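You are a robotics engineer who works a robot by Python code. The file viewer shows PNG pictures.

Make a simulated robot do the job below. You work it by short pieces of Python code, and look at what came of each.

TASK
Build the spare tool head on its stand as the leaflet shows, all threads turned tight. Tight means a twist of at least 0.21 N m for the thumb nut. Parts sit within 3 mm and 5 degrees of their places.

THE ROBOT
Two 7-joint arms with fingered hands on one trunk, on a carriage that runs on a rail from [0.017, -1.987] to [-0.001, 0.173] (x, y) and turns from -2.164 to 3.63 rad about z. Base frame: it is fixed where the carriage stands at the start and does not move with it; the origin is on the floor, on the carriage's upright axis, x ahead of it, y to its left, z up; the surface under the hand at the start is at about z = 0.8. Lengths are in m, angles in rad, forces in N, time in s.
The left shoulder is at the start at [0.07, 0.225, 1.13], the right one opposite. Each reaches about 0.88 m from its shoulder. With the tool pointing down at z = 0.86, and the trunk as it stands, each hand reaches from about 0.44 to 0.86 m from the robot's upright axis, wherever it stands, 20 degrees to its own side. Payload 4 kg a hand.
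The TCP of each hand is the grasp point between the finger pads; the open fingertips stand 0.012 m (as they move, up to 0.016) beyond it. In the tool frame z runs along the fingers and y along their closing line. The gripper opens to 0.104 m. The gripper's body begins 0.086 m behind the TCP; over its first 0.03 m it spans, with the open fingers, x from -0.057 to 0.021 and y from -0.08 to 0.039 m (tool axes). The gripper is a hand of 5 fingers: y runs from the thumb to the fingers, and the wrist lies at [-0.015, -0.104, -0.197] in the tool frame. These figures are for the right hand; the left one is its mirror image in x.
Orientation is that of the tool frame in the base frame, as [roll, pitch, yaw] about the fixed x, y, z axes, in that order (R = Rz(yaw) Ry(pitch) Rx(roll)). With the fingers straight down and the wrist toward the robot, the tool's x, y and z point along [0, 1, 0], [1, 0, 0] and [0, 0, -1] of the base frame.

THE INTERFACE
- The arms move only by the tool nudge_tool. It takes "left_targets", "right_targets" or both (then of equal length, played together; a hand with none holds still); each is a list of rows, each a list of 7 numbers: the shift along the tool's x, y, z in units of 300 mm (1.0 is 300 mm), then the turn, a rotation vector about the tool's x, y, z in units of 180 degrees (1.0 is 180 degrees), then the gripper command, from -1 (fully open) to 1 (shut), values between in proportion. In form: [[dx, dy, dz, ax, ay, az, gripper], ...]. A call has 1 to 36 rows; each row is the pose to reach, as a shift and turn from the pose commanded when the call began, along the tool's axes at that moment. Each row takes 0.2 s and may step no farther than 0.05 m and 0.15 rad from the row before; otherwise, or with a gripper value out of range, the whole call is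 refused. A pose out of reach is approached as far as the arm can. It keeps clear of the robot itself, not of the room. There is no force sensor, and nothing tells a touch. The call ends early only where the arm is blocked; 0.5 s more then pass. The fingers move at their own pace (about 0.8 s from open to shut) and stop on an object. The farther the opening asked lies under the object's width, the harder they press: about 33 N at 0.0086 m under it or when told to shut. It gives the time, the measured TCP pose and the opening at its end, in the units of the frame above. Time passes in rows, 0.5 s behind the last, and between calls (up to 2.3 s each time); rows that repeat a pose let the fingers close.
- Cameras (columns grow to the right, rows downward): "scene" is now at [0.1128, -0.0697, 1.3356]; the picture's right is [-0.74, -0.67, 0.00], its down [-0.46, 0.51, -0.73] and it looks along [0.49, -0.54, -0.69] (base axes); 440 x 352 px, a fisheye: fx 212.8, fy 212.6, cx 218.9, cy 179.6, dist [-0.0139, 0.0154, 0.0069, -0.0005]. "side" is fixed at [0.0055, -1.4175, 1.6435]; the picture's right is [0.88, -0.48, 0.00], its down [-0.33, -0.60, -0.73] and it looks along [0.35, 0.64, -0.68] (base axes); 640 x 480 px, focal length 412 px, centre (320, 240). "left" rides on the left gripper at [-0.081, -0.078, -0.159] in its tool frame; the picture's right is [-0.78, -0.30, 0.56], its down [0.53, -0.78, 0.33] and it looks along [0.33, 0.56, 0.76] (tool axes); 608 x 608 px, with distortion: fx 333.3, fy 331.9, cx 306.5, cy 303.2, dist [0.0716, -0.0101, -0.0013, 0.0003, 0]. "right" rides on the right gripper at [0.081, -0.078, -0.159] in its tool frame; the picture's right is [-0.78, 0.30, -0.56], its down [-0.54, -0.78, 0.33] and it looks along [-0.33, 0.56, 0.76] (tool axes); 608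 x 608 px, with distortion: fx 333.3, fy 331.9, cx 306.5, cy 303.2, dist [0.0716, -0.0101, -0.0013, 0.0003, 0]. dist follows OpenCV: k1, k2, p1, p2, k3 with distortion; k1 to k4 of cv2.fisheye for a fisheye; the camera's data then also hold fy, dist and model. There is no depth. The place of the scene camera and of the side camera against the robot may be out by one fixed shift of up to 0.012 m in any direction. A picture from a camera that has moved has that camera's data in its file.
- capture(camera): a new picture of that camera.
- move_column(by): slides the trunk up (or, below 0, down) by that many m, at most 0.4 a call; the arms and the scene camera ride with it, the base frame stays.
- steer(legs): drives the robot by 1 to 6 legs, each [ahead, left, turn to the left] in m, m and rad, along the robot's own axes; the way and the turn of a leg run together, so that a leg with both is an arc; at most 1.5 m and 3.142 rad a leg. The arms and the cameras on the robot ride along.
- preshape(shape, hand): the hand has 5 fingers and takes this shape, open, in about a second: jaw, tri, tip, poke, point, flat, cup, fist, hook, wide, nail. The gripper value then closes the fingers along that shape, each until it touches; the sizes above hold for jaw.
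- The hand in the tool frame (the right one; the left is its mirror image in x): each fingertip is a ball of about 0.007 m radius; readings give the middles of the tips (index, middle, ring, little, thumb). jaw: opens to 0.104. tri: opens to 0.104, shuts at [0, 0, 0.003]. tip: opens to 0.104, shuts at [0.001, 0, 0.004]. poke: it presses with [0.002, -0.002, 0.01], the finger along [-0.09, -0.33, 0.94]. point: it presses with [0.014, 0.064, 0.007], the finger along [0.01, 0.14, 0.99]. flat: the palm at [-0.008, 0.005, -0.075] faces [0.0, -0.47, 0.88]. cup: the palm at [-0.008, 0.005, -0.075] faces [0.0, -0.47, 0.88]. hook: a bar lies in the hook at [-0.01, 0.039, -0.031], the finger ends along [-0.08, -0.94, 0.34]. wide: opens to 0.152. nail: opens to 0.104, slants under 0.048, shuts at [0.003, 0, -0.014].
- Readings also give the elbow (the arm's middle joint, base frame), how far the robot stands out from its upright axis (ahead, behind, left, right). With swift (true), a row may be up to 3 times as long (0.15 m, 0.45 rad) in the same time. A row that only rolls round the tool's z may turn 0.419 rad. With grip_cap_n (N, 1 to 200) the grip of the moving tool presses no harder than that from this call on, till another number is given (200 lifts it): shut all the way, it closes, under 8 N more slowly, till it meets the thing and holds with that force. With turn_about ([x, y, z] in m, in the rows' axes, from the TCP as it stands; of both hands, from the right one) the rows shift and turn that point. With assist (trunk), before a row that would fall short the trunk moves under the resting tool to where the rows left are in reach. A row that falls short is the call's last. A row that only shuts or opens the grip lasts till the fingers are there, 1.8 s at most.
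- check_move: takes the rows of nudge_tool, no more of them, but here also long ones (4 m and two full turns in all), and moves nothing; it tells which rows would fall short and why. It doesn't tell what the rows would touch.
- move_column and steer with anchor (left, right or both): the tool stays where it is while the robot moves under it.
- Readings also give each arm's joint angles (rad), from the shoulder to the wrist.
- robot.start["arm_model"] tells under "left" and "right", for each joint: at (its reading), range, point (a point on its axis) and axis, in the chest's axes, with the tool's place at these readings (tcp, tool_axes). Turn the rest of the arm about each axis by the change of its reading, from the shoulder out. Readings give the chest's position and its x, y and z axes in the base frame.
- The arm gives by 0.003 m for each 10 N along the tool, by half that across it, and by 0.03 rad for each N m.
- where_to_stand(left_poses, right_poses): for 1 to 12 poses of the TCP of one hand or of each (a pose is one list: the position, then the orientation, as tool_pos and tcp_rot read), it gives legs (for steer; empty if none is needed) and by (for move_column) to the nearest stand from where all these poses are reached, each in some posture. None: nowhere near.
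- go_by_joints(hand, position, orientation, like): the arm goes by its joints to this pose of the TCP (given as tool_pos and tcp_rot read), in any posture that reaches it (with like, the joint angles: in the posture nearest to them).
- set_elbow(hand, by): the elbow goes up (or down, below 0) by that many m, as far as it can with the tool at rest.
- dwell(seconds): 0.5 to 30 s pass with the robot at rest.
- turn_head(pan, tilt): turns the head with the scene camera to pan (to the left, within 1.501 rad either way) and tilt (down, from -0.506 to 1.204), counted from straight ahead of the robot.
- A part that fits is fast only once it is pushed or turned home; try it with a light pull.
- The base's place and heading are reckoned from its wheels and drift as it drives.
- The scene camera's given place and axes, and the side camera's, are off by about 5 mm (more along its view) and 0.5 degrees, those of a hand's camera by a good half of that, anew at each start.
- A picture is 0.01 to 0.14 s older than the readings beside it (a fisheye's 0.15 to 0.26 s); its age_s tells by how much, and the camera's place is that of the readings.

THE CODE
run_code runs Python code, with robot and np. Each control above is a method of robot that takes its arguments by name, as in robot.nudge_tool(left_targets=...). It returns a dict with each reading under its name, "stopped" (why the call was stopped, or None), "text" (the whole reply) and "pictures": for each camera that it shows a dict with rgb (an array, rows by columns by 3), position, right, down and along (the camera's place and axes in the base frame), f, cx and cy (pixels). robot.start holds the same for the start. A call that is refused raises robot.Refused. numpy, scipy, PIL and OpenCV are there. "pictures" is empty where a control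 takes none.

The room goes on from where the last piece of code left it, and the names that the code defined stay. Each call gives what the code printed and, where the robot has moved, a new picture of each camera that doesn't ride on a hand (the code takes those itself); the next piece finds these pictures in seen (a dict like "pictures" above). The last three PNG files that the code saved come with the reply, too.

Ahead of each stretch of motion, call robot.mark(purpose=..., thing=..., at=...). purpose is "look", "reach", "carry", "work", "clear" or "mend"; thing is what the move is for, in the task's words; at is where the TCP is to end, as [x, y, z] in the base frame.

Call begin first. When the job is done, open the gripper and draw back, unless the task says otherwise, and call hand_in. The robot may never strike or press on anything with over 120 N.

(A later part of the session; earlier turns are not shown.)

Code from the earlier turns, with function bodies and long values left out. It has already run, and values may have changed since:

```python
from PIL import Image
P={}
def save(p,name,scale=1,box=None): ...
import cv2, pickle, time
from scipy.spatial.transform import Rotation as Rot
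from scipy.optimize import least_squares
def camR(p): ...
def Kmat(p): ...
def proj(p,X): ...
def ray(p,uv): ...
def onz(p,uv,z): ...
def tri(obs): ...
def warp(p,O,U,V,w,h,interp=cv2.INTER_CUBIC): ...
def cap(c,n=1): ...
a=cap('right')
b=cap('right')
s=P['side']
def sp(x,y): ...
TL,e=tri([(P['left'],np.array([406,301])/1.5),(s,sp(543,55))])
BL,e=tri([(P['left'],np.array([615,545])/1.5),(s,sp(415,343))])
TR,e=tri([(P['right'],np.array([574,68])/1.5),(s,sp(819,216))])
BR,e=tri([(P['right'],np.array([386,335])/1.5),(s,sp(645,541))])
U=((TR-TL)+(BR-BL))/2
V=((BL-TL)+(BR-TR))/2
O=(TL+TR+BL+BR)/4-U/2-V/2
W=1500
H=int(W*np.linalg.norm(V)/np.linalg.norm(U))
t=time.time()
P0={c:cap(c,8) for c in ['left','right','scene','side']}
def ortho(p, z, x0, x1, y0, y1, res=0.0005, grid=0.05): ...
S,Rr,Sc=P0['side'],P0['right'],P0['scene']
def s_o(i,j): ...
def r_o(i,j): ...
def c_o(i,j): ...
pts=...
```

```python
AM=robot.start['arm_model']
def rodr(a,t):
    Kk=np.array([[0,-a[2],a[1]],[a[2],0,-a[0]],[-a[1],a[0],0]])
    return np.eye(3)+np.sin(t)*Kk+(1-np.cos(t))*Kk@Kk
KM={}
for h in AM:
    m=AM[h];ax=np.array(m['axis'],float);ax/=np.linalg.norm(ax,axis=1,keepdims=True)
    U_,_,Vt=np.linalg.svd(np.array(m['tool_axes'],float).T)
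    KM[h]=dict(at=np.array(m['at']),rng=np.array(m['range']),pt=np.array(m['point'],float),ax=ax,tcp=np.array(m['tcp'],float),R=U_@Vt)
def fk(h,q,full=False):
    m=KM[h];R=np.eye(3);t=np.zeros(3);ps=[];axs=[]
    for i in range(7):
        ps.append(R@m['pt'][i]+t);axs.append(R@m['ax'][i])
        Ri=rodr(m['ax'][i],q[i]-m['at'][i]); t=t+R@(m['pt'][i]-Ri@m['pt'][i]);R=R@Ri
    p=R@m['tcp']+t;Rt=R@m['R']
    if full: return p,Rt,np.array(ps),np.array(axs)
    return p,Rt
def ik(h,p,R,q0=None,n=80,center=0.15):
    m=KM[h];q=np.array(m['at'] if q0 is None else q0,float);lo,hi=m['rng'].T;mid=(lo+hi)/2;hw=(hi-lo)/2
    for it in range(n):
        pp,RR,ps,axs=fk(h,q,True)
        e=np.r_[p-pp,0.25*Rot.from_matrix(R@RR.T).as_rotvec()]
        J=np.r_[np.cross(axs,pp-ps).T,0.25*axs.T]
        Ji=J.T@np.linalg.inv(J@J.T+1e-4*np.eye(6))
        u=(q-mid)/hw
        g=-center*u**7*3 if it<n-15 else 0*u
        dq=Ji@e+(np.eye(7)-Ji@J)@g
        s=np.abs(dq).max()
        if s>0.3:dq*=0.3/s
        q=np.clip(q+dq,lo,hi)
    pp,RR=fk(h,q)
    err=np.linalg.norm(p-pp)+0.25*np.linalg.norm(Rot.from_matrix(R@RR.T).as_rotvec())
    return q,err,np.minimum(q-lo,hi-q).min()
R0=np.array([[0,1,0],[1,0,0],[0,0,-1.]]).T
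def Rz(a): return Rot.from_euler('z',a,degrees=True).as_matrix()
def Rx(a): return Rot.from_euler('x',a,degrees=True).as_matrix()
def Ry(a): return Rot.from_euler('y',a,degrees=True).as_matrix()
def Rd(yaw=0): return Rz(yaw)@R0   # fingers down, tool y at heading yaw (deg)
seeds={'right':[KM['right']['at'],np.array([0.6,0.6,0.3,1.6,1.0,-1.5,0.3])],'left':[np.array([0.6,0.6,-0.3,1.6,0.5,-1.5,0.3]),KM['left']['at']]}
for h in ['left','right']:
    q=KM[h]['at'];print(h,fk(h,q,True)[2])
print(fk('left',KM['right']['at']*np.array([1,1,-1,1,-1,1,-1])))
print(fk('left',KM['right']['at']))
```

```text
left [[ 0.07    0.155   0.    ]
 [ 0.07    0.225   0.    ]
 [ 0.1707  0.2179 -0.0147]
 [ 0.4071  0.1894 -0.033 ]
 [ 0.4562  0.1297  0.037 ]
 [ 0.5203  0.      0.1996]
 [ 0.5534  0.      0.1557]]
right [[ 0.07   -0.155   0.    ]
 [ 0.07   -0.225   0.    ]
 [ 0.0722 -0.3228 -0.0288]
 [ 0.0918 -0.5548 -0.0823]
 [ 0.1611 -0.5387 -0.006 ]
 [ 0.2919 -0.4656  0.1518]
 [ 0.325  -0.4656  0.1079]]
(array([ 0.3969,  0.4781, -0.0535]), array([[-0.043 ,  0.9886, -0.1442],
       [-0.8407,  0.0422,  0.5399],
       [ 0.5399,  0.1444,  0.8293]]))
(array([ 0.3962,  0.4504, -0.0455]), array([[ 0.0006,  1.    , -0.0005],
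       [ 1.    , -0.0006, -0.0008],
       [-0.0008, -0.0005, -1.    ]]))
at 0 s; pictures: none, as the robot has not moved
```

```python
sd=[KM['right']['at'],np.array([0.6,0.6,0.3,1.6,1.0,-1.5,0.3]),KM['left']['at']]
def reach(h,p,R):
    best=-1
    for s_ in sd:
        q,e,mg=ik(h,np.array(p),R,s_,n=40)
        if e<0.002:
            best=max(best,mg)
            if mg>0.1:break
    return best
t=time.time()
for dz in [-0.45,-0.3,-0.15]:
  for yaw in [0,45]:
    print('dz',dz,'yaw',yaw)
    for x in [0.75,0.63,0.43,0.33]:
        print(x,' '.join('%5.2f'%reach('right',[x,y,dz],Rd(yaw)) for y in [0.3,0.2,0.1,0,-0.1,-0.2,-0.3,-0.45,-0.6]))
print(time.time()-t)
```

```text
dz -0.45 yaw 0
0.75 -1.00 -1.00 -1.00  0.09  0.48  0.65  0.65 -1.00 -1.00
0.63 -1.00 -1.00  0.29  0.54  0.74  0.90  1.03  1.13  0.44
0.43 -1.00  0.19  0.43  0.48  0.46  0.40  0.44  0.67  0.93
0.33 -1.00  0.18  0.34  0.41  0.25  0.18  0.23  0.48  0.80
dz -0.45 yaw 45
0.75 -1.00 -1.00 -1.00 -1.00 -1.00 -1.00 -1.00 -1.00 -1.00
0.63 -1.00  0.06  0.40  0.62  0.80  0.94  1.00  0.62 -1.00
0.43  0.07  0.38  0.63  0.60  0.52  0.53  0.63  0.80  0.66
0.33  0.10  0.39  0.55  0.36  0.27  0.28  0.39  0.69  0.62
dz -0.3 yaw 0
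0.75 -1.00 -1.00 -1.00  0.36  0.53  0.67  0.79  0.68 -1.00
0.63 -1.00  0.07  0.35  0.47  0.48  0.54  0.75  0.89  0.89
0.43 -1.00  0.14  0.28  0.27  0.18  0.11  0.16  0.42  0.74
0.33 -1.00  0.06  0.25  0.13 -1.00 -1.00 -1.00  0.20  0.61
dz -0.3 yaw 45
0.75 -1.00 -1.00 -1.00  0.38  0.55  0.68  0.53 -1.00 -1.00
0.63 -1.00  0.22  0.44  0.63  0.69  0.81  0.79  0.70 -1.00
0.43  0.10  0.36  0.51  0.34  0.25  0.26  0.37  0.71  0.60
0.33  0.06  0.32  0.28  0.07 -1.00 -1.00  0.10  0.48  0.47
dz -0.15 yaw 0
0.75 -1.00 -1.00  0.08  0.40  0.54  0.55  0.58  0.67 -1.00
0.63 -1.00  0.09  0.40  0.41  0.44  0.47  0.23  0.40  0.20
0.43 -1.00  0.17  0.45  0.31  0.13  0.06  0.11  0.38  0.57
0.33 -1.00  0.07  0.32  0.07 -1.00 -1.00 -1.00  0.16  0.41
dz -0.15 yaw 45
0.75 -1.00 -1.00 -1.00  0.42  0.61  0.60  0.56 -1.00 -1.00
0.63 -1.00  0.24  0.48  0.61  0.60  0.15  0.17  0.49 -1.00
0.43  0.10  0.38  0.49  0.30  0.20  0.21  0.33  0.57  0.46
0.33  0.04  0.31  0.24  0.01 -1.00 -1.00  0.05  0.38  0.26
3.2747602462768555
at 0 s; pictures: none, as the robot has not moved
```

```python
LOG=[]
def st(r):
    global ST
    ST={k:v for k,v in r.items() if k not in('pictures',)}
    LOG.append(ST)
    if r.get('stopped'): print('STOPPED:',r['stopped'])
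    return r
ST={k:v for k,v in robot.start.items() if k!='pictures'}
def pose(h,s=None):
    s=s or ST
    return np.array(s[h+'_tool_pos'],float),Rot.from_euler('xyz',s[h+'_tcp_rot']).as_matrix()
robot.mark(purpose='reach',thing='the stand of the spare tool head',at=[0.63,-0.605,1.23])
r=st(robot.steer(legs=[[0,-0.24,0]]));print(r['text'])
P1={c:cap(c,6) for c in ['left','right']}
save(warp(P1['left'],O+[0,0,0.005],U/W,V/H,W,H),'ll.png')
save(P1['right'],'r1.png',1.8)
save(P1['left'],'l1.png',1.5)
```

```text
time_s: 1.9
left_tool_pos: [0.6267, -0.2355, 1.1326]
left_tcp_rot: [3.141, 0.002, 1.574]
left_finger_gap: 0.1039
left_shape: jaw
left_fingertips: [[-0.006, 0.0575, 0.0035], [0.0109, 0.0591, 0.0038], [0.0273, 0.0598, -0.0002], [0.0425, 0.0569, -0.0187], [-0.0008, -0.059, 0.0017]]
left_joint angles: [1.426, -0.07, -0.639, 1.344, 0.431, -2.004, 0.716]
left_elbow: [0.4085, -0.0317, 1.0976]
right_tool_pos: [0.3984, -0.6732, 1.0846]
right_tcp_rot: [-3.142, 0.001, 1.574]
right_finger_gap: 0.1037
right_shape: jaw
right_fingertips: [[0.0059, 0.0582, 0.0027], [-0.0115, 0.0587, 0.0037], [-0.0277, 0.0586, -0.0008], [-0.0423, 0.0573, -0.0188], [0.0001, -0.0586, 0.0025]]
right_joint angles: [0.079, 1.285, 0.7, 2.11, 1.421, -1.789, 0.353]
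right_elbow: [0.0918, -0.7799, 1.0493]
trunk travel left (down, up): [-0.625, 0.315]
robot x, y, heading: [0.0005, -0.2242, 0.001]
stands out: [0.701, 0.228, 0.619, 1.983]
chest position: [0.0018, -0.2233, 1.1299]
chest axes: [[1.0, 0.0025, -0.0002], [-0.0025, 1.0, -0.0016], [0.0002, 0.0016, 1.0]]
head pan, tilt: [-0.838, 0.757]
at 2 s; pictures: scene, side, ll.png, r1.png, l1.png
```

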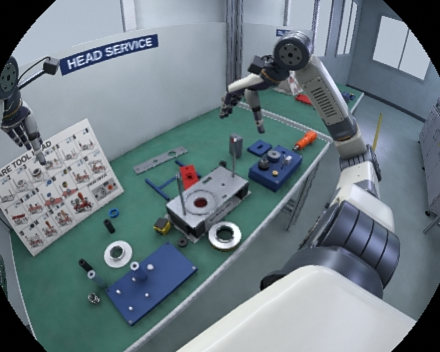

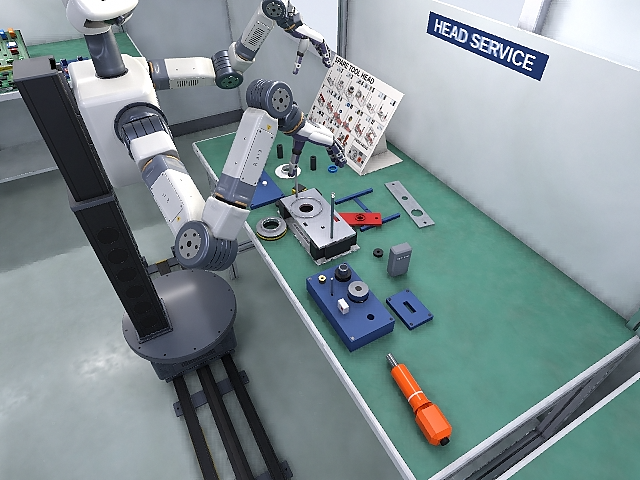

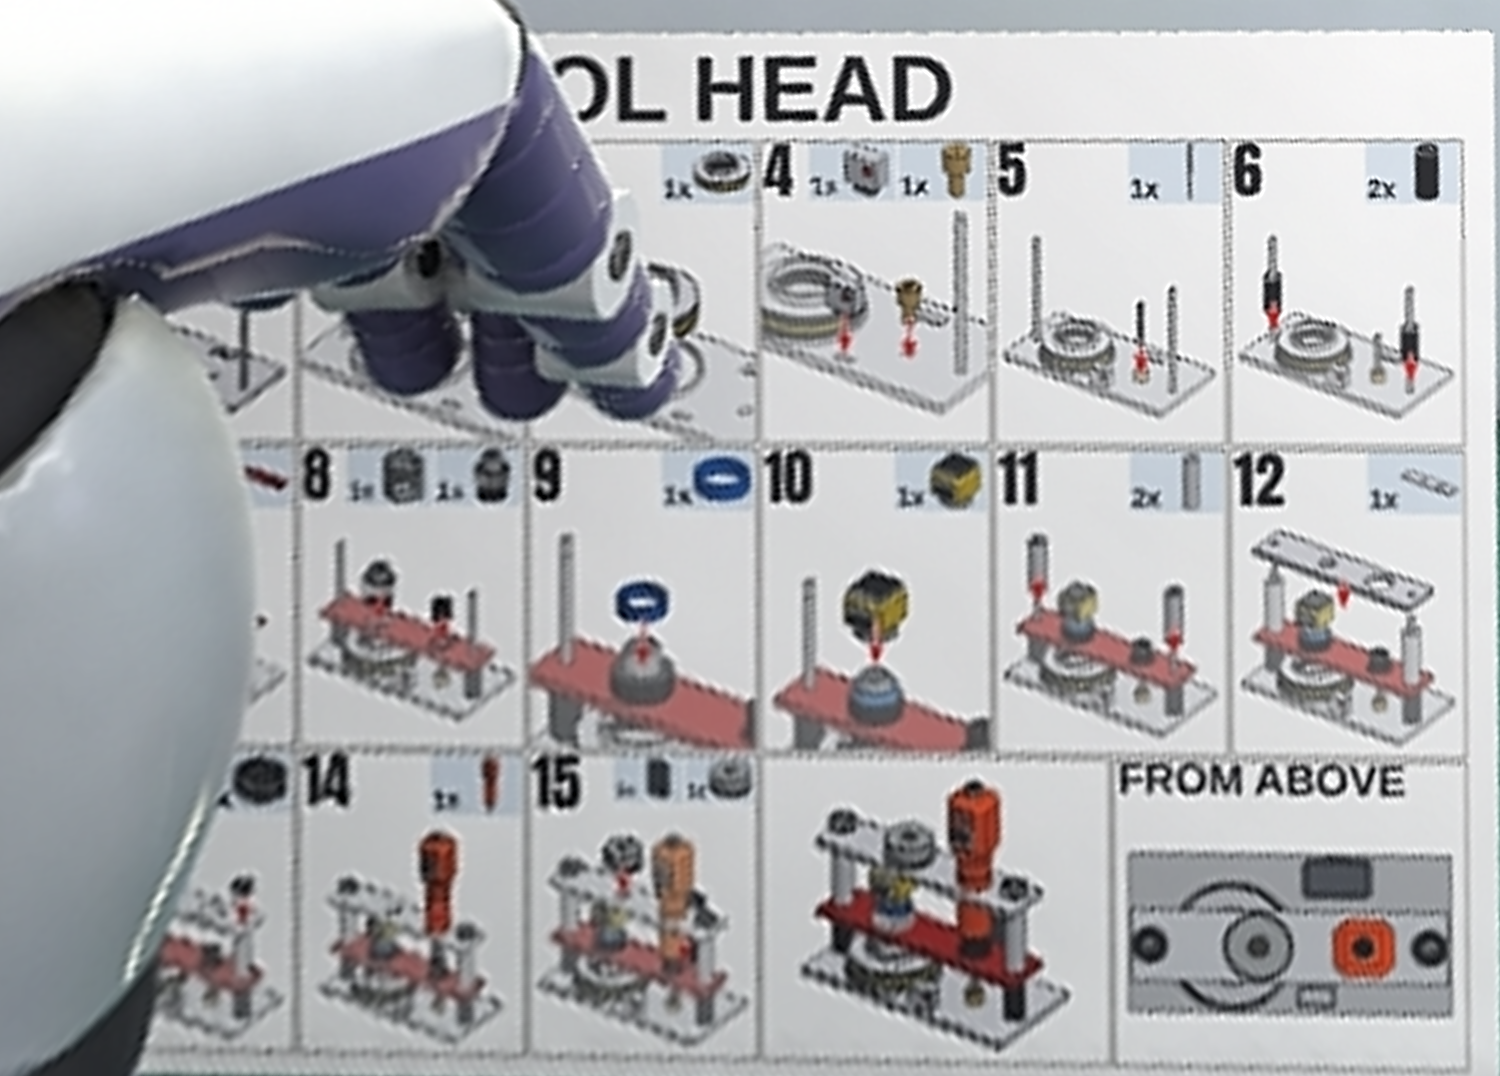

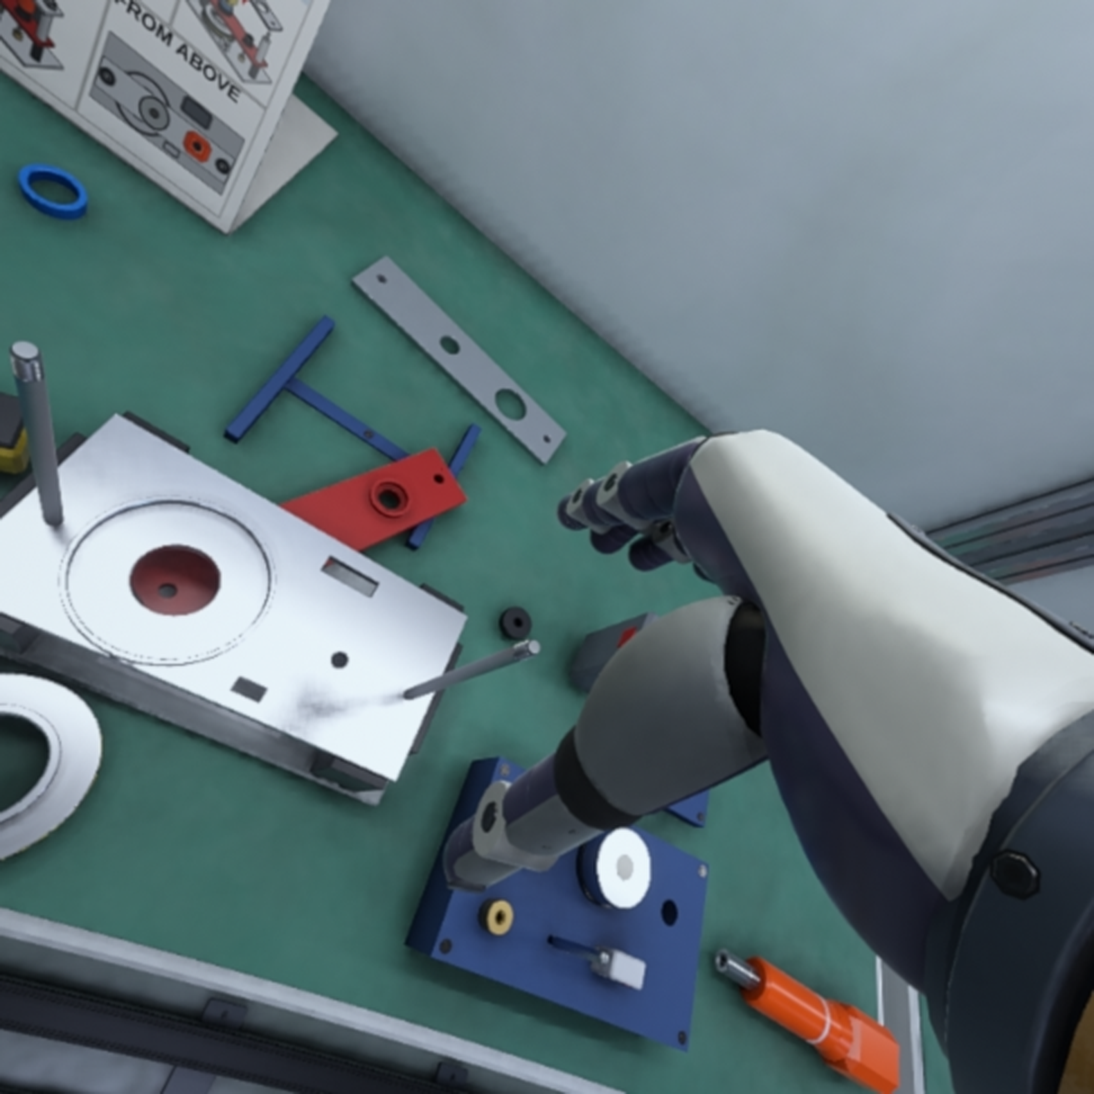

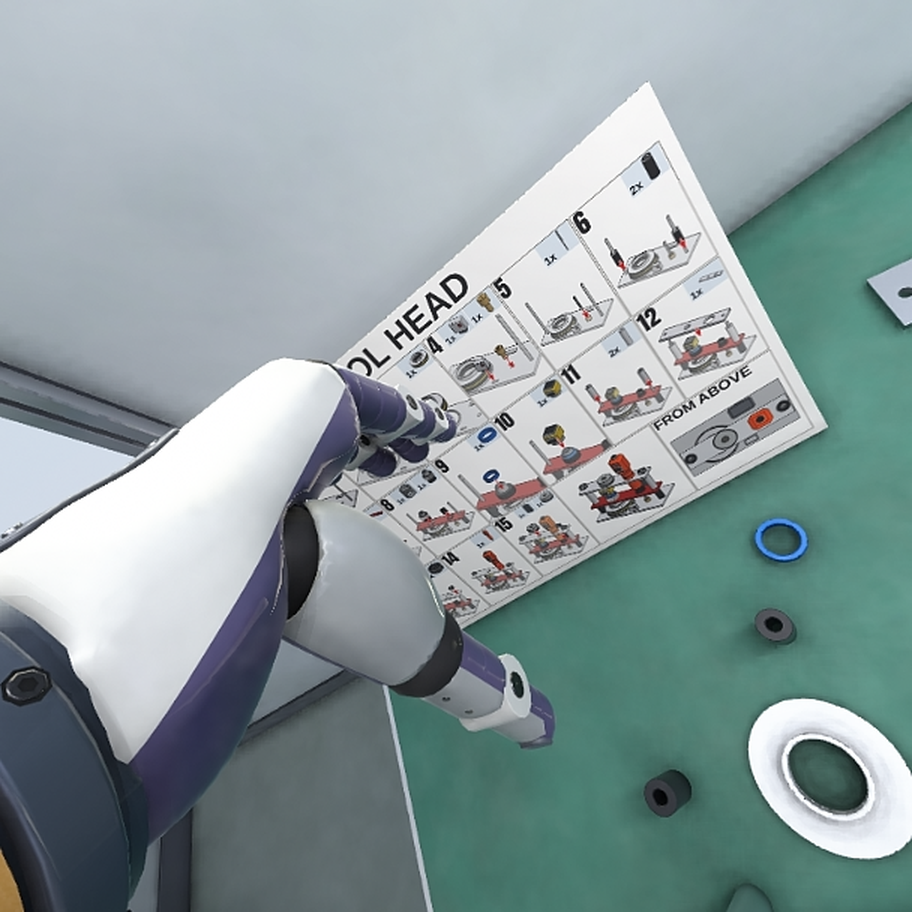

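```python
P1['scene']=cap('scene',4);P1['side']=cap('side',4)
S1=dict(ST)
r=st(robot.move_column(by=0.10))
P2={c:cap(c,4) for c in ['left','right']};S2=dict(ST)
r=st(robot.steer(legs=[[0,-0.37,0]]))
r=st(robot.turn_head(pan=0.0,tilt=0.95));print(r['text'])
P3={c:cap(c,6) for c in ['left','right','scene','side']};S3=dict(ST)
save(P3['scene'],'sc.png',3.5,(20,40,420,320))
save(P3['right'],'r1.png',1.8)
save(P3['left'],'l1.png',1.8)
```

```text
time_s: 7.8
left_tool_pos: [0.6282, -0.6077, 1.2319]
left_tcp_rot: [-3.14, 0.001, 1.568]
left_finger_gap: 0.1039
left_shape: jaw
left_fingertips: [[-0.006, 0.0575, 0.0035], [0.0109, 0.0591, 0.0038], [0.0273, 0.0598, -0.0002], [0.0425, 0.0569, -0.0187], [-0.0008, -0.059, 0.0017]]
left_joint angles: [1.424, -0.07, -0.639, 1.346, 0.431, -2.004, 0.716]
left_elbow: [0.413, -0.4007, 1.1993]
right_tool_pos: [0.4004, -1.0428, 1.185]
right_tcp_rot: [3.141, -0.002, 1.572]
right_finger_gap: 0.1037
right_shape: jaw
right_fingertips: [[0.0059, 0.0582, 0.0027], [-0.0115, 0.0587, 0.0037], [-0.0277, 0.0586, -0.0008], [-0.0423, 0.0573, -0.0188], [0.0001, -0.0586, 0.0025]]
right_joint angles: [0.079, 1.283, 0.7, 2.112, 1.419, -1.791, 0.353]
right_elbow: [0.093, -1.1446, 1.1492]
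trunk travel left (down, up): [-0.725, 0.215]
robot x, y, heading: [0.0077, -0.588, -0.001]
stands out: [0.701, 0.228, 0.986, 1.616]
chest position: [0.0043, -0.5922, 1.2314]
chest axes: [[1.0, -0.001, 0.0], [0.001, 1.0, 0.0], [0.0, 0.0, 1.0]]
head pan, tilt: [-0.002, 0.951]
at 8 s; pictures: scene, side, sc.png, r1.png, l1.png
```

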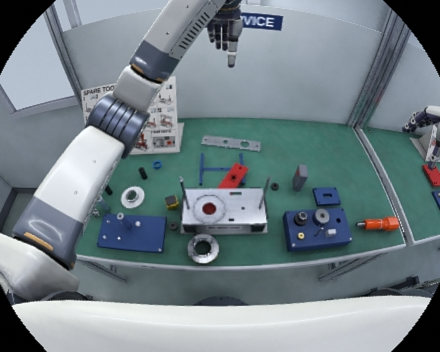

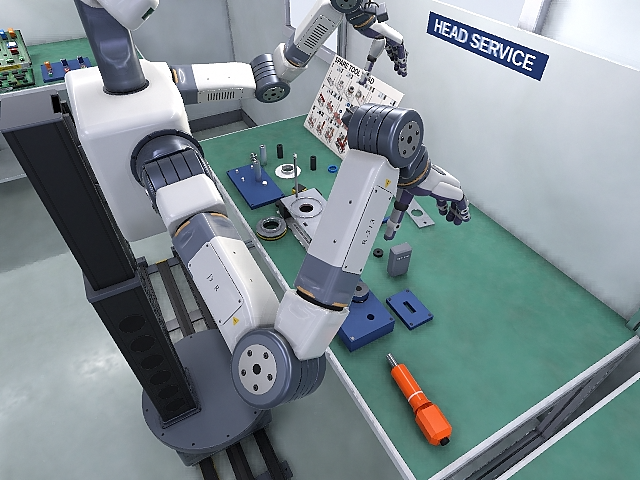

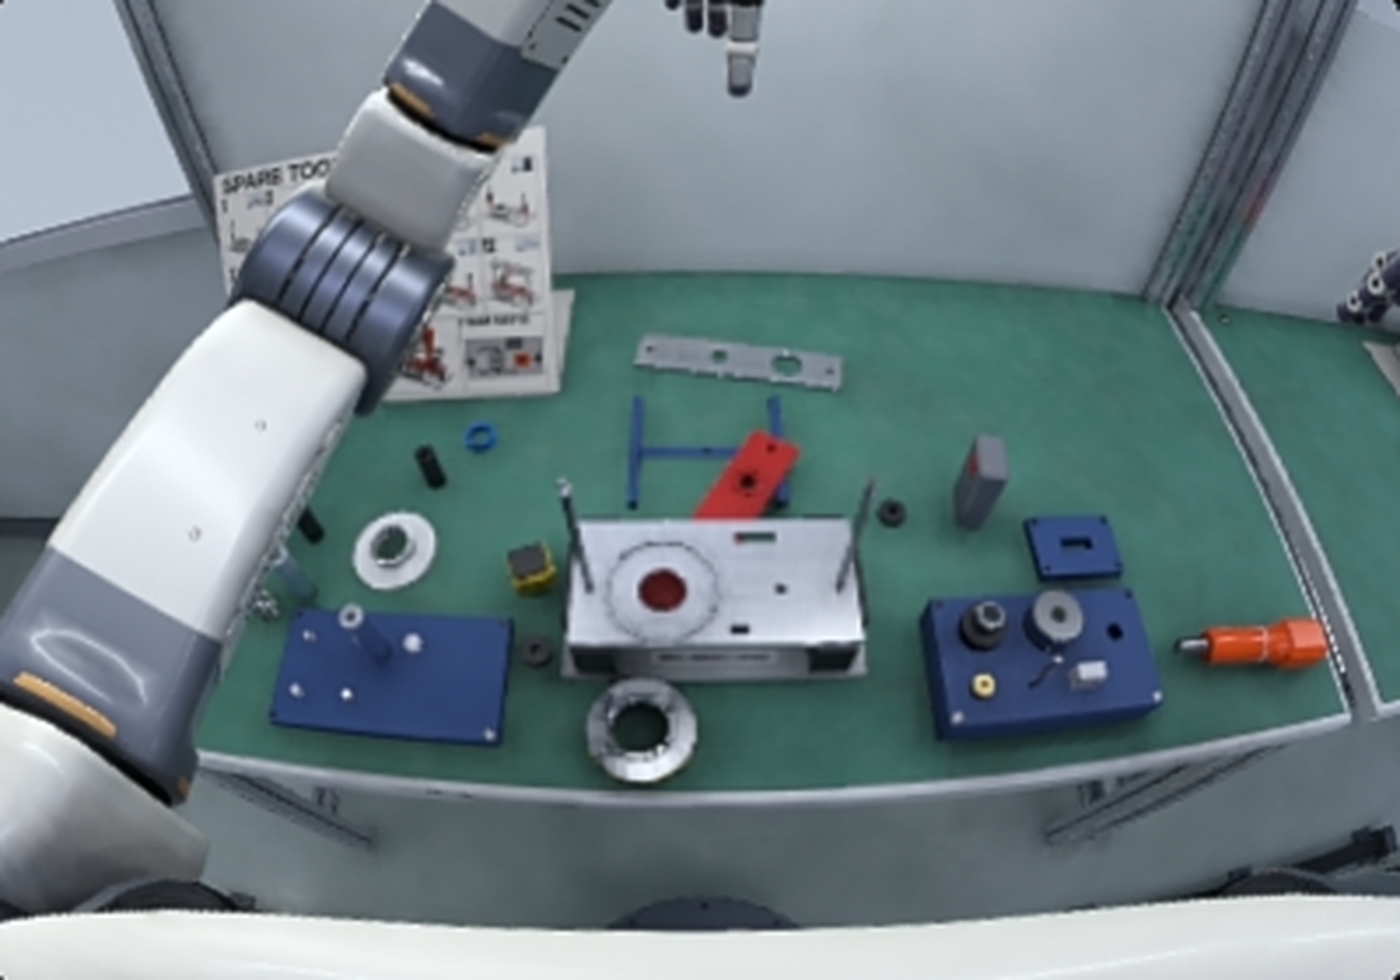

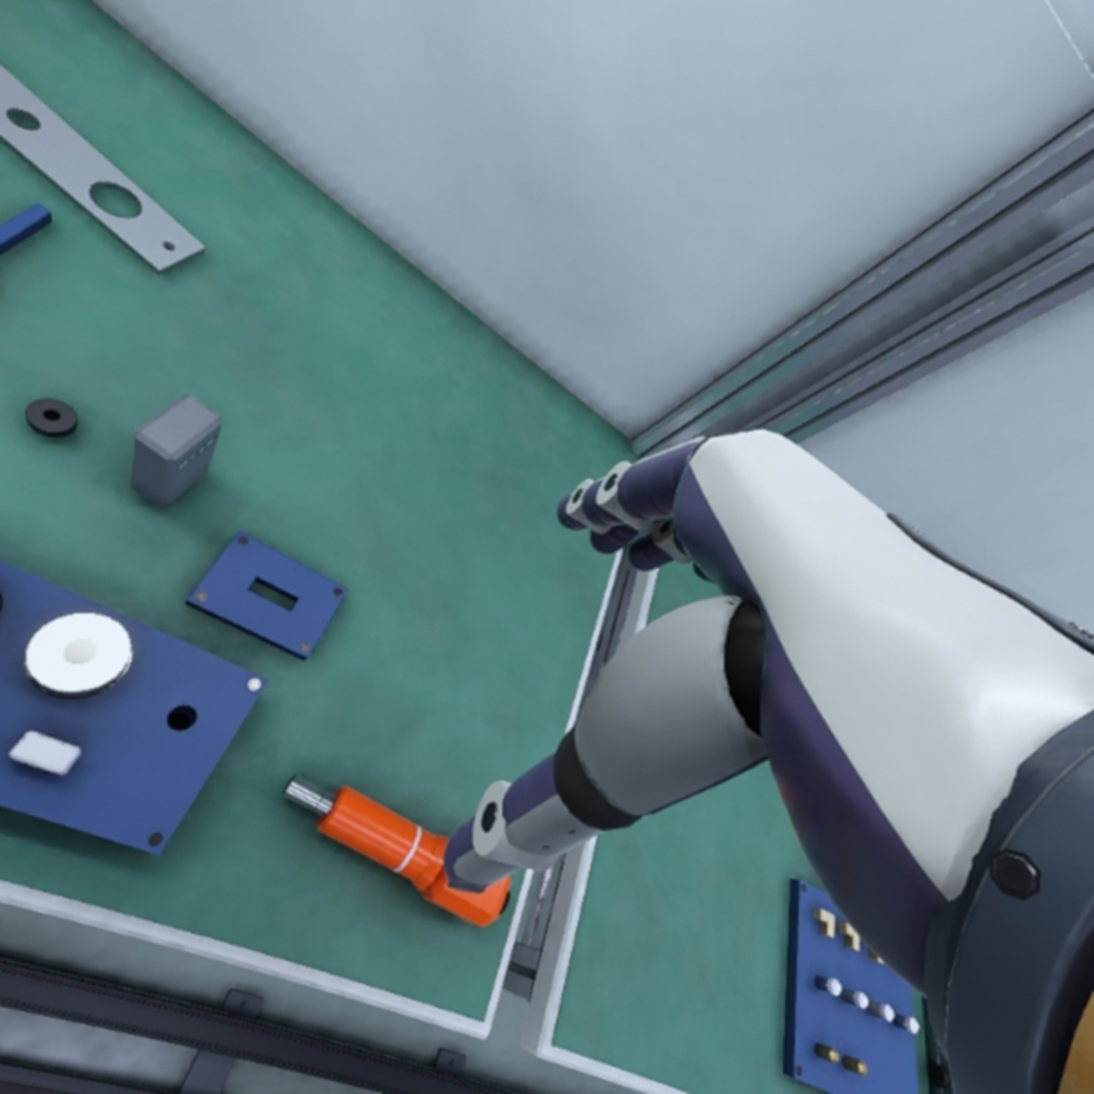

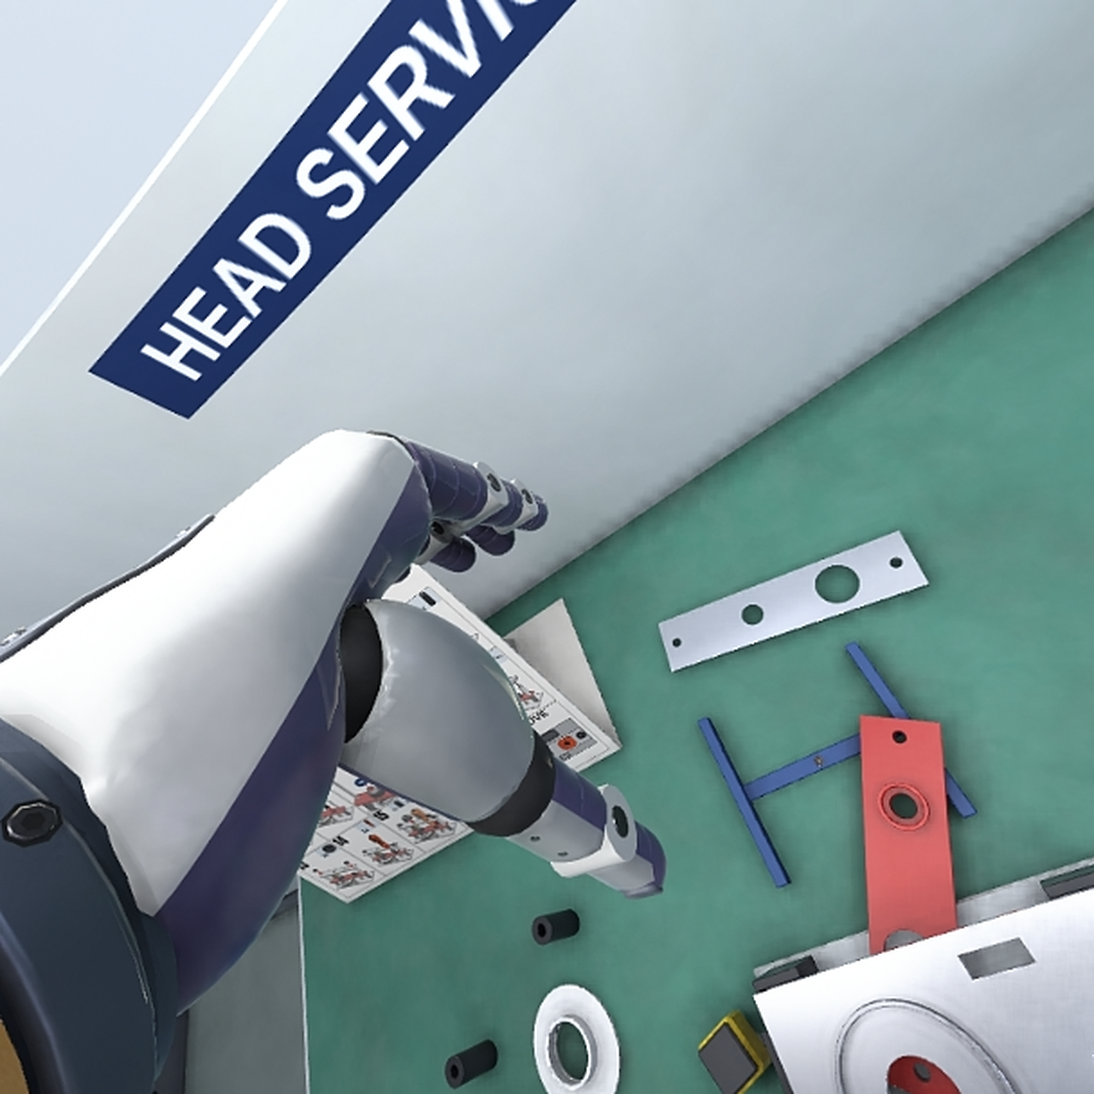

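```python
S0=robot.start
for h in ['left','right']:
    for PP,SS in [(P0,S0),(P1,S1),(P2,S2),(P3,S3)]:
        p,R=pose(h,SS);c=PP[h]
        Rc=np.array(SS['chest axes']).T; q=np.array(SS[h+'_joint angles'])
        pf,Rf=fk(h,q)
        print(h,p,c['position'],R.T@(c['position']-p),(R.T@camR(c).T).T.ravel()[[0,1,2,6,7,8]],'fk',Rc@pf+SS['chest position']-p)
for i in range(3):
    r=robot.capture(camera='left');print(r['pictures']['left']['position'],r['pictures']['left']['along'],r.keys())
```

```text
left [ 0.6249 -0.0154  1.1327] [ 0.5469 -0.0946  1.2906] [-0.0792 -0.078  -0.1579] [-0.776  -0.2969  0.5565  0.3337  0.5555  0.7616] fk [-0.0008  0.0007 -0.0003]
left [ 0.6267 -0.2355  1.1326] [ 0.5489 -0.3157  1.2912] [-0.0803 -0.078  -0.1585] [-0.775  -0.2972  0.5577  0.3357  0.554   0.7618] fk [-0.0001 -0.0011 -0.0001]
left [ 0.6267 -0.238   1.2307] [ 0.5492 -0.317   1.3903] [-0.0789 -0.0775 -0.1596] [-0.7756 -0.2964  0.5573  0.3341  0.5563  0.7609] fk [0.0008 0.0009 0.0016]
left [ 0.6282 -0.6077  1.2319] [ 0.5504 -0.6862  1.3916] [-0.0789 -0.0778 -0.1595] [-0.7762 -0.2943  0.5576  0.3348  0.557   0.7601] fk [ 0.0005 -0.0002  0.0015]
right [ 0.3971 -0.4504  1.0846] [ 0.317  -0.3693  1.2439] [ 0.0812 -0.0799 -0.1593] [-0.7757  0.2989 -0.5558 -0.3324  0.5551  0.7625] fk [-0.0018  0.0004 -0.0003]
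right [ 0.3984 -0.6732  1.0846] [ 0.3197 -0.5909  1.245 ] [ 0.0824 -0.0784 -0.1605] [-0.7773  0.2968 -0.5547 -0.3334  0.5534  0.7633] fk [0.0008 0.0008 0.0008]
right [ 0.3996 -0.6744  1.1836] [ 0.3199 -0.5932  1.3432] [ 0.0816 -0.0794 -0.1596] [-0.7763  0.2952 -0.557  -0.3355  0.5545  0.7616] fk [0.0003 0.0007 0.0004]
right [ 0.4004 -1.0428  1.185 ] [ 0.3219 -0.9617  1.3443] [ 0.0815 -0.0783 -0.1592] [-0.7764  0.2943 -0.5573 -0.3363  0.5543  0.7614] fk [-0.0006  0.0002  0.0006]
[ 0.5504 -0.6862  1.3916] [ 0.5567  0.3325 -0.7613] dict_keys(['stopped', 'text', 'taken', 'pictures'])
[ 0.5504 -0.6862  1.3916] [ 0.5567  0.3325 -0.7613] dict_keys(['stopped', 'text', 'taken', 'pictures'])
[ 0.5504 -0.6862  1.3916] [ 0.5567  0.3325 -0.7613] dict_keys(['stopped', 'text', 'taken', 'pictures'])
at 8 s; pictures: none, as the robot has not moved
```

```python
from scipy import ndimage, sparse
VW={}   # name -> raw picture (with cam, station)
def addview(name,p,cam,station=3):
    p=dict(p);p['cam']=cam;p['station']=station;p['name']=name;VW[name]=p;return p
for i,(PP,stn) in enumerate([(P0,0),(P1,1),(P2,1),(P3,3)]):
    for c in PP:
        if c=='side' and i>0: continue
        addview(c[:2]+str(i),PP[c],c,stn if c!='side' else 3)
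CAL={c:np.zeros(6) for c in ['left','right','scene','side']}
STN={0:np.zeros(3),1:np.zeros(3),3:np.zeros(3)}
VD={}  # per-view small corrections
def cor(p,cal=None,stn=None,vd=None):
    if isinstance(p,str): p=VW[p]
    cal=cal or CAL; stn=stn or STN; vd=VD if vd is None else vd
    d=cal[p['cam']]+vd.get(p['name'],0);R=camR(p).T
    pos=p['position']+R@d[:3];R=R@Rot.from_rotvec(d[3:]).as_matrix()
    s=stn[p['station']]
    if p['station']!=3:
        Q=Rot.from_rotvec([0,0,s[2]]).as_matrix();c0=np.array([0.4,-0.5,0]);pos=Q@(pos-c0)+c0+[s[0],s[1],0];R=Q@R
    q=dict(p);q.update(position=pos,right=R[:,0],down=R[:,1],along=R[:,2]);return q
OBS={}
def pick(v,sc,d,off=(0,0)):
    for k,uv in d.items(): OBS[(v,k)]=((np.array(uv)+.5)/sc-.5+off,1.0)
pick('ri1',1.8,dict(greyholeL=(381,279),greymid=(449,344),greybig=(510,404),greyholeR=(547,439),redhole=(439,478),Hscrew=(369,434),bushhole=(339,660),basehole=(175,580),postLtop=(24,350),postLbot=(54,519),postRtop=(532,648),postRbot=(407,694),nutR=(515,622),rackFL=(446,946),rackFR=(682,1037),rackBR=(702,871),rackBL=(505,769),baseBL=(118,413),baseBR=(467,617),baseFR=(394,781),blue=(52,186),bush=(500,917),adaptor=(623,868),rackhole=(670,913)))
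pick('ri3',1.8,dict(greymid=(23,119),greybig=(115,199),greyholeR=(168,246),nutR=(51,416),holdBL=(243,540),holdBR=(339,592),holdFL=(201,596),holdFR=(305,648),rackBR=(254,684),rackFR=(156,839),rackhole=(182,718),adaptor=(79,653)))
pick('le3',1.8,dict(greyholeL=(677,642),greymid=(752,614),greybig=(837,583),greyholeR=(896,563),redhole=(899,737),Hscrew=(819,762),blk1top=(542,930),blk2top=(454,1072),baseBL=(753,996),flange=(577,1056)))
pick('le1',1.5,dict(blue=(782,540),blk1top=(773,624),blk2top=(661,797),flange=(834,778)))
pick('ri0',1.5,dict(Hscrew=(479,473),nutL=(253,608),pegBR=(232,558),pegFR=(140,705),rackBL=(602,732),rackhole=(714,833),adaptor=(688,803)))
nm={id(S):'si0',id(Rr):'ri0',id(Sc):'sc0'}
for k,o in pts.items():
    for p,uv in o: OBS[(nm[id(p)],k)]=(np.array(uv),1.0)
pick('si0',5,dict(nutR=(491,159),holdBL=(638,355),holdBR=(748,473),holdFL=(547,398),holdFR=(656,521),rackFR=(362,592),rackBR=(556,495),rackhole=(452,484),adaptor=(392,344)),(280,220))
for k,ij in dict(greymid=(783,204),greybig=(885,220),Hscrew=(771,387),bushhole=(782,597),pegBR=(518,650),pegFR=(518,784),baseBR=(872,502)).items(): OBS[('si0',k)]=(s_o(*ij),1.0)
for k,ij in dict(pegBR=(608,535),pegFR=(765,638),bushhole=(851,262),adaptor=(1066,137)).items(): OBS[('sc0',k)]=(c_o(*ij),1.0)
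pick('sc3',3.5,dict(greyholeL=(651,349),greymid=(719,356),greybig=(787,364),greyholeR=(829,371),redhole=(771,448),Hscrew=(707,451),bushhole=(781,588),basehole=(662,590),postLtop=(563,484),nutR=(892,511),nutL=(536,651),rackFL=(957,718),rackFR=(1157,696),bush=(984,685),adaptor=(1056,612),rackhole=(1115,632),pegFR=(489,735),sil1top=(350,614),flange=(395,550),blue=(480,436),ringtop=(641,728),lens=(990,612),cam=(529,559)),(20,40))
LM={}
def BA(verbose=True,vsig=(0.0003,0.0006),thr=2.0):
    names=sorted({k for v,k in OBS}); 
    for k in names:
        if k not in LM:
            o=[(cor(v),OBS[(v,kk)][0]) for v,kk in OBS if kk==k]
            if len(o)>=2: LM[k]=tri(o)[0]
    names=[k for k in names if k in LM];li={k:i for i,k in enumerate(names)}
    vs=sorted({v for v,k in OBS});cams=list(CAL)
    byv={v:[k for vv,k in OBS if vv==v and k in li] for v in vs}
    vs=[v for v in vs if byv[v]]
    x0=np.r_[np.ravel([CAL[c] for c in cams]),STN[0],STN[1],np.ravel([VD.get(v,np.zeros(6)) for v in vs]),np.ravel([LM[k] for k in names])]
    nv=30+6*len(vs)
    sig=np.r_[[.003]*3,[.005]*3,[.003]*3,[.005]*3,[.009]*3,[.009]*3,[.009]*3,[.009]*3,[.005,.01,.004]*2,([vsig[0]]*3+[vsig[1]]*3)*len(vs)]
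    def un(x): return {c:x[6*i:6*i+6] for i,c in enumerate(cams)},{0:x[24:27],1:x[27:30],3:np.zeros(3)},{v:x[30+6*i:36+6*i] for i,v in enumerate(vs)},x[nv:].reshape(-1,3)
    UV={v:np.array([OBS[(v,k)][0] for k in byv[v]]) for v in vs};SG={v:np.array([OBS[(v,k)][1] for k in byv[v]]) for v in vs};ID={v:[li[k] for k in byv[v]] for v in vs}
    def f(x):
        cal,stn,vd,L=un(x);out=[]
        for v in vs:
            e=np.nan_to_num((proj(cor(v,cal,stn,vd),L[ID[v]])-UV[v])/SG[v][:,None])
            n=np.linalg.norm(e,axis=1,keepdims=True)+1e-9
            out.append((e*np.sqrt(4*np.log1p(n*n/4))/n).ravel())
        return np.r_[np.concatenate(out),x[:nv]/sig]
    m=len(f(x0));Sp=sparse.lil_matrix((m,len(x0)));r_=0
    for i,v in enumerate(vs):
        ci=cams.index(VW[v]['cam'])
        for j in ID[v]:
            for cols in (range(6*ci,6*ci+6),range(24,30),range(30+6*i,36+6*i),range(nv+3*j,nv+3*j+3)):
                Sp[r_:r_+2,list(cols)]=1
            r_+=2
    for i in range(nv): Sp[r_+i,i]=1
    from scipy.optimize._numdiff import approx_derivative,group_columns
    Sp=Sp.tocsr();gr=group_columns(Sp)
    jac=lambda x: approx_derivative(f,x,abs_step=1e-7,method='2-point',sparsity=(Sp,gr)).toarray()
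    res=least_squares(f,x0,jac,method='trf',x_scale=0.001,max_nfev=40)
    cal,stn,vd,L=un(res.x);CAL.update(cal);STN.update(stn);VD.update(vd)
    for k in names: LM[k]=L[li[k]].copy()
    C=np.sqrt(np.diag(np.linalg.pinv(res.jac.T@res.jac)))
    global LMS; LMS={k:C[nv+3*li[k]:nv+3*li[k]+3] for k in names}
    if verbose:
        for i,c in enumerate(cams): print(c,np.round(CAL[c]*1000,1),'+-',np.round(C[6*i:6*i+6]*1000,1))
        print('stn',STN[0]*1000,STN[1]*1000)
        for v in vs[-14:]:
            e=np.linalg.norm(proj(cor(v),L[ID[v]])-UV[v],axis=1)
            print(v,len(e),'med %.2f'%np.median(e),np.round(VD[v]*1000,1),[(k,round(float(x),1)) for k,x,s_ in zip(byv[v],e,SG[v]) if x>thr*s_ and x>0.8])
BA()
for k in LM: print(k,LM[k],np.round(LMS[k]*1000,1))
```

```text
left [ 1.9 -0.  -1.6 -1.6  1.7 -0.4] +- [2.4 2.3 2.3 3.6 3.9 3.3]
right [ 1.8  0.9 -1.3 -1.8  1.8 -1.1] +- [2.1 2.1 2.2 3.2 2.8 2.6]
scene [-2.7  2.   2.6  4.6 -9.5 -5.8] +- [3.4 3.5 2.8 4.3 4.6 3.5]
side [ 7.3  5.1  1.  -6.7 -1.6  3.3] +- [4.7 5.3 5.2 4.2 4.  4.2]
stn [-1.8638 -0.6313 -0.3543] [ 0.1385 -1.0722  0.7993]
le1 4 med 0.27 [-0.  0.  0.  0. -0.  0.] []
le3 10 med 0.36 [ 0. -0. -0. -0.  0. -0.] []
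ri0 26 med 0.23 [ 0.  -0.   0.  -0.1  0.1  0. ] []
ri1 24 med 0.31 [ 0.   0.  -0.   0.1  0.  -0. ] []
ri3 12 med 0.15 [-0.   0.  -0.  -0.  -0.1 -0. ] []
sc0 29 med 0.43 [ 0.   0.1 -0.  -0.1 -0.  -0. ] []
sc3 23 med 0.36 [-0.  -0.   0.   0.1 -0.   0. ] []
si0 39 med 0.31 [ 0.  0.  0. -0. -0.  0.] []
Hend [ 0.6993 -0.5168  0.8113] [4.2 3.  4.8]
Hscrew [ 0.6269 -0.5936  0.8073] [2.9 2.3 4.1]
adaptor [ 0.3969 -0.901   0.8675] [2.  2.2 3.4]
baseBL [ 0.502  -0.4777  0.8594] [2.3 2.3 3.5]
baseBR [ 0.5043 -0.7206  0.8587] [2.9 2.4 4.5]
baseFL [ 0.382  -0.4774  0.8602] [2.2 2.5 4.4]
baseFR [ 0.3848 -0.7215  0.86  ] [2.  2.3 3.7]
basehole [ 0.4322 -0.5553  0.8599] [2.2 2.1 3.8]
blk1top [ 0.5896 -0.3047  0.8496] [2.8 2.9 3.8]
blk2top [ 0.5183 -0.1774  0.8527] [2.8 3.5 4.3]
blue [ 0.6449 -0.3446  0.8116] [3.  2.8 3.9]
bush [ 0.3409 -0.8215  0.8597] [1.9 2.4 3.6]
bushhole [ 0.4336 -0.6555  0.8606] [2.3 2.2 4.3]
cam [ 0.4681 -0.4303  0.8464] [3.2 2.6 6.4]
flange [ 0.498  -0.2786  0.808 ] [2.5 2.9 4. ]
greybig [ 0.755  -0.6868  0.8081] [3.7 2.5 4.3]
greyholeL [ 0.7802 -0.5269  0.8074] [3.9 2.7 4.3]
greyholeR [ 0.7462 -0.7365  0.8085] [3.5 2.4 4.2]
greymid [ 0.7685 -0.6073  0.8069] [3.8 2.6 4.5]
holdBL [ 0.5317 -0.9315  0.814 ] [3.8 2.7 7.2]
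holdBR [ 0.5309 -1.0188  0.8178] [3.6 2.7 6.4]
holdFL [ 0.475  -0.9322  0.8143] [3.2 2.6 6.9]
holdFR [ 0.4746 -1.0192  0.8169] [3.1 2.7 6.2]
lens [ 0.3968 -0.8309  0.8788] [2.2 2.7 3.6]
nutL [ 0.3936 -0.4424  0.8158] [2.4 2.6 6.2]
nutR [ 0.5459 -0.7776  0.8124] [2.7 2.3 4.1]
pegBR [ 0.4186 -0.4094  0.8176] [2.4 2.6 4.9]
pegFR [ 0.3128 -0.4105  0.8185] [2.1 2.4 4.6]
postLbot [ 0.4321 -0.4939  0.8584] [2.2 2.2 3.8]
postLtop [ 0.432  -0.4937  1.013 ] [2.1 2.1 2.9]
postRbot [ 0.4345 -0.705   0.8601] [2.2 2.3 3.8]
postRtop [ 0.435  -0.7059  1.0113] [2.3 2.3 3.6]
rackBL [ 0.4235 -0.7969  0.8476] [2.4 3.9 5.5]
rackBR [ 0.4264 -0.9989  0.8455] [2.3 2.5 3.8]
rackFL [ 0.3175 -0.799   0.846 ] [1.8 2.4 3.7]
rackFR [ 0.3204 -1.0007  0.8453] [1.9 2.4 3.7]
rackhole [ 0.3878 -0.9716  0.8461] [2.1 2.4 3.5]
redhole [ 0.6192 -0.6588  0.8217] [2.8 2.3 3.9]
ringtop [ 0.323  -0.5392  0.8263] [2.  2.4 4.3]
sil1top [ 0.3818 -0.2954  0.8915] [2.3 2.8 4.5]
sil2top [ 0.4462 -0.1909  0.8778] [3.9 4.1 5.1]
spring [ 0.4249 -0.1476  0.8261] [4.  4.3 5.7]
at 8 s; pictures: none, as the robot has not moved
```

```python
def basis(n):
    n=np.asarray(n,float);n=n/np.linalg.norm(n);a=np.array([1.,0,0]) if abs(n[0])<0.9 else np.array([0,1.,0])
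    a=a-n*(a@n);a/=np.linalg.norm(a);return a,np.cross(n,a),n
def circ(c,r,n=(0,0,1),a0=0,a1=360,N=48):
    a,b,_=basis(n);t=np.radians(np.linspace(a0,a1,N))
    return np.asarray(c)+r*(np.outer(np.cos(t),a)+np.outer(np.sin(t),b))
def seg(a,b,N=12,t0=0,t1=1): t=np.linspace(t0,t1,N)[:,None];return np.asarray(a)*(1-t)+np.asarray(b)*t
def rect(c,w,h,yaw=0,N=10,m=0.0,R=None):
    R=Rz(yaw) if R is None else R
    q=[np.asarray(c)+R@[sx*w/2,sy*h/2,0] for sx,sy in[(1,1),(1,-1),(-1,-1),(-1,1)]]
    return [seg(q[i],q[(i+1)%4],N,m,1-m) for i in range(4)]
def sil(p,a,b,r,N=12,t0=0,t1=1):
    a=np.asarray(a,float);b=np.asarray(b,float);n=(b-a)/np.linalg.norm(b-a);v=p['position']-a;v=v-n*(v@n);d=np.linalg.norm(v);v/=d;w=np.cross(n,v)
    s=r/d;c=np.sqrt(1-s*s)
    return [seg(a+r*(s*v+k*c*w),b+r*(s*v+k*c*w),N,t0,t1) for k in(1,-1)]
def near(p,c,n=(0,0,1)):
    a,b,_=basis(n);v=p['position']-np.asarray(c);return np.degrees(np.arctan2(v@b,v@a))
_IM={}
def fim(p):
    k=id(p['rgb'])
    if k not in _IM:
        if len(_IM)>30:_IM.clear()
        _IM[k]=(p['rgb'],cv2.GaussianBlur(p['rgb'].astype(np.float32),(0,0),0.5))
    return _IM[k][1]
def edges(p,X,search=2.5,ming=4):
    uv=proj(p,X);T=np.gradient(uv,axis=0);T/=np.linalg.norm(T,axis=1,keepdims=True)+1e-12;n=np.c_[-T[:,1],T[:,0]]
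    s=np.arange(-search-.5,search+.501,0.25);im=fim(p);prof=0
    for o in(-.7,0,.7):
        g=np.nan_to_num(uv[:,None]+n[:,None]*s[None,:,None]+o*T[:,None],nan=-50).astype(np.float32)
        prof=prof+cv2.remap(im,g[...,0],g[...,1],cv2.INTER_CUBIC,borderMode=cv2.BORDER_REPLICATE)/3
    G=np.linalg.norm(prof[:,4:]-prof[:,:-4],axis=2)/np.sqrt(3);s=s[2:-2]
    pk=np.zeros_like(G,bool);pk[:,1:-1]=(G[:,1:-1]>=G[:,:-2])&(G[:,1:-1]>G[:,2:])
    sc=G*pk*np.exp(-0.5*(s/(search*0.9))**2);i=np.clip(sc.argmax(1),1,len(s)-2);j=np.arange(len(i))
    a,b,c=G[j,i-1],G[j,i],G[j,i+1];d=s[i]+0.25*np.clip(0.5*(a-c)/(a-2*b+c-1e-9),-1,1)
    H_,W_=im.shape[:2]
    ok=(sc.max(1)>ming)&np.isfinite(uv).all(1)&(uv[:,0]>2)&(uv[:,0]<W_-3)&(uv[:,1]>2)&(uv[:,1]<H_-3)
    if p.get('mask') is not None:
        ui=np.clip(np.nan_to_num(uv).round().astype(int),0,[W_-1,H_-1]);ok&=~p['mask'][ui[:,1],ui[:,0]]
    return uv+n*d[:,None],n,ok
def fit(ps,fn,x0,sig=None,searches=(4,2.5,1.5),ming=4,quiet=False):
    # fn(x,p)->list of polylines ; sig = prior sigma per parameter (0 = fixed)
    x0=np.array(x0,float);x=x0.copy();sig=np.full(len(x),1.0) if sig is None else np.array(sig,float);fr=sig>0
    for s_ in searches:
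        M=[[edges(p,X,s_,ming) for X in fn(x,p)] for p in ps]
        E=[[np.concatenate([m[i] for m in Mi]) for i in range(3)] if Mi else None for Mi in M]
        def f(y,raw=False):
            xx=x.copy();xx[fr]=y;o=[]
            for p,e in zip(ps,E):
                if e is None: continue
                o.append(np.nan_to_num(((proj(p,np.concatenate(fn(xx,p)))-e[0])*e[1]).sum(1)[e[2]]))
            e=np.concatenate(o)
            if raw: return e
            k=0.25*s_;return np.r_[np.sign(e)*k*np.sqrt(np.log1p((e/k)**2))/0.7,(y-x0[fr])/sig[fr]]
        r=least_squares(f,x[fr],x_scale=np.minimum(sig[fr],np.maximum(np.abs(x0[fr])*0.01,0.001)));x[fr]=r.x
    e=f(r.x,True);global FIT
    sd_=np.zeros(len(x));sd_[fr]=np.sqrt(np.diag(np.linalg.pinv(r.jac.T@r.jac)))
    FIT=dict(ps=ps,fn=fn,x=x,E=E,n=len(e),tot=sum(len(q[2]) for q in E if q),med=float(np.median(np.abs(e))) if len(e) else 9,inl=int((np.abs(e)<0.6).sum()),sd=sd_)
    if not quiet: print('fit',x,'sd',np.round(sd_*1000,2),'inl %d/%d med %.2f'%(FIT['inl'],FIT['tot'],FIT['med']))
    return x
def zoom(p,c,half=40,size=600,curves=(),pts=None,label=None,gamma=1.0,ticks=True):
    c=np.asarray(c,float)
    if len(c)==3:c=proj(p,c)
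    c=np.nan_to_num(c);k=size/(2*half);x0,y0=c-half
    Mx=np.array([[k,0,-x0*k],[0,k,-y0*k]]);im=cv2.warpAffine(p['rgb'],Mx,(size,size),flags=cv2.INTER_CUBIC)
    if gamma!=1: im=(255*(im/255.)**gamma).astype(np.uint8)
    cols=[(255,0,255),(0,255,0),(255,128,0),(0,200,255)]
    for i,X in enumerate(curves):
        col=cols[0]
        if isinstance(X,tuple): X,ci=X;col=cols[ci]
        u=(proj(p,np.atleast_2d(X))-[x0,y0])*k;u=u[np.isfinite(u).all(1)]
        if len(u)==1: cv2.drawMarker(im,tuple(int(v) for v in u[0].round()),col,0,9,1)
        elif len(u): cv2.polylines(im,[(u*16).round().astype(np.int32)],False,col,1,cv2.LINE_AA,4)
    if pts is not None:
        for u in (pts-[x0,y0])*k: cv2.circle(im,tuple(int(v) for v in (u*16).round()),20,(0,255,0),-1,cv2.LINE_AA,4)
    if ticks:
        stp=10 if half<=45 else 20 if half<=110 else 50
        for v in np.arange(np.ceil(x0/stp)*stp,x0+2*half,stp): i=int(round((v-x0)*k));cv2.line(im,(i,0),(i,7),(255,255,0));cv2.putText(im,'%d'%v,(i-12,18),0,0.36,(255,255,0))
        for v in np.arange(np.ceil(y0/stp)*stp,y0+2*half,stp): i=int(round((v-y0)*k));cv2.line(im,(0,i),(7,i),(255,255,0));cv2.putText(im,'%d'%v,(9,i+4),0,0.36,(255,255,0))
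    cv2.putText(im,label or p.get('name',''),(35,size-8),0,0.5,(255,255,0))
    return im
def mont(ims,name,cols=3):
    h=max(i.shape[0] for i in ims);w=max(i.shape[1] for i in ims);cols=min(cols,len(ims));rows=-(-len(ims)//cols);o=np.zeros((rows*h,cols*w,3),np.uint8)
    for i,m in enumerate(ims): o[i//cols*h:i//cols*h+m.shape[0],i%cols*w:i%cols*w+m.shape[1]]=m
    Image.fromarray(o).save(name)
def fitims(size=500,half=None,gamma=1,dots=True):
    o=[]
    for p,e in zip(FIT['ps'],FIT['E']):
        if e is None: continue
        cv=FIT['fn'](FIT['x'],p);u=proj(p,np.concatenate(cv));lo,hi=np.nanmin(u,0),np.nanmax(u,0)
        o.append(zoom(p,(lo+hi)/2,half or max(hi-lo)/2+8,size,cv,e[0][e[2]] if dots else None,gamma=gamma))
    return o
ims=[zoom(cor(v),LM['flange'],hf,600) for v,hf in[('le1',70),('le3',50),('ri0',60),('si0',20)]]+[zoom(cor(v),LM['basehole'],hf,600) for v,hf in[('ri1',80),('le3',70)]]
mont(ims,'a.png')
```

```text
at 8 s; pictures: a.png
```

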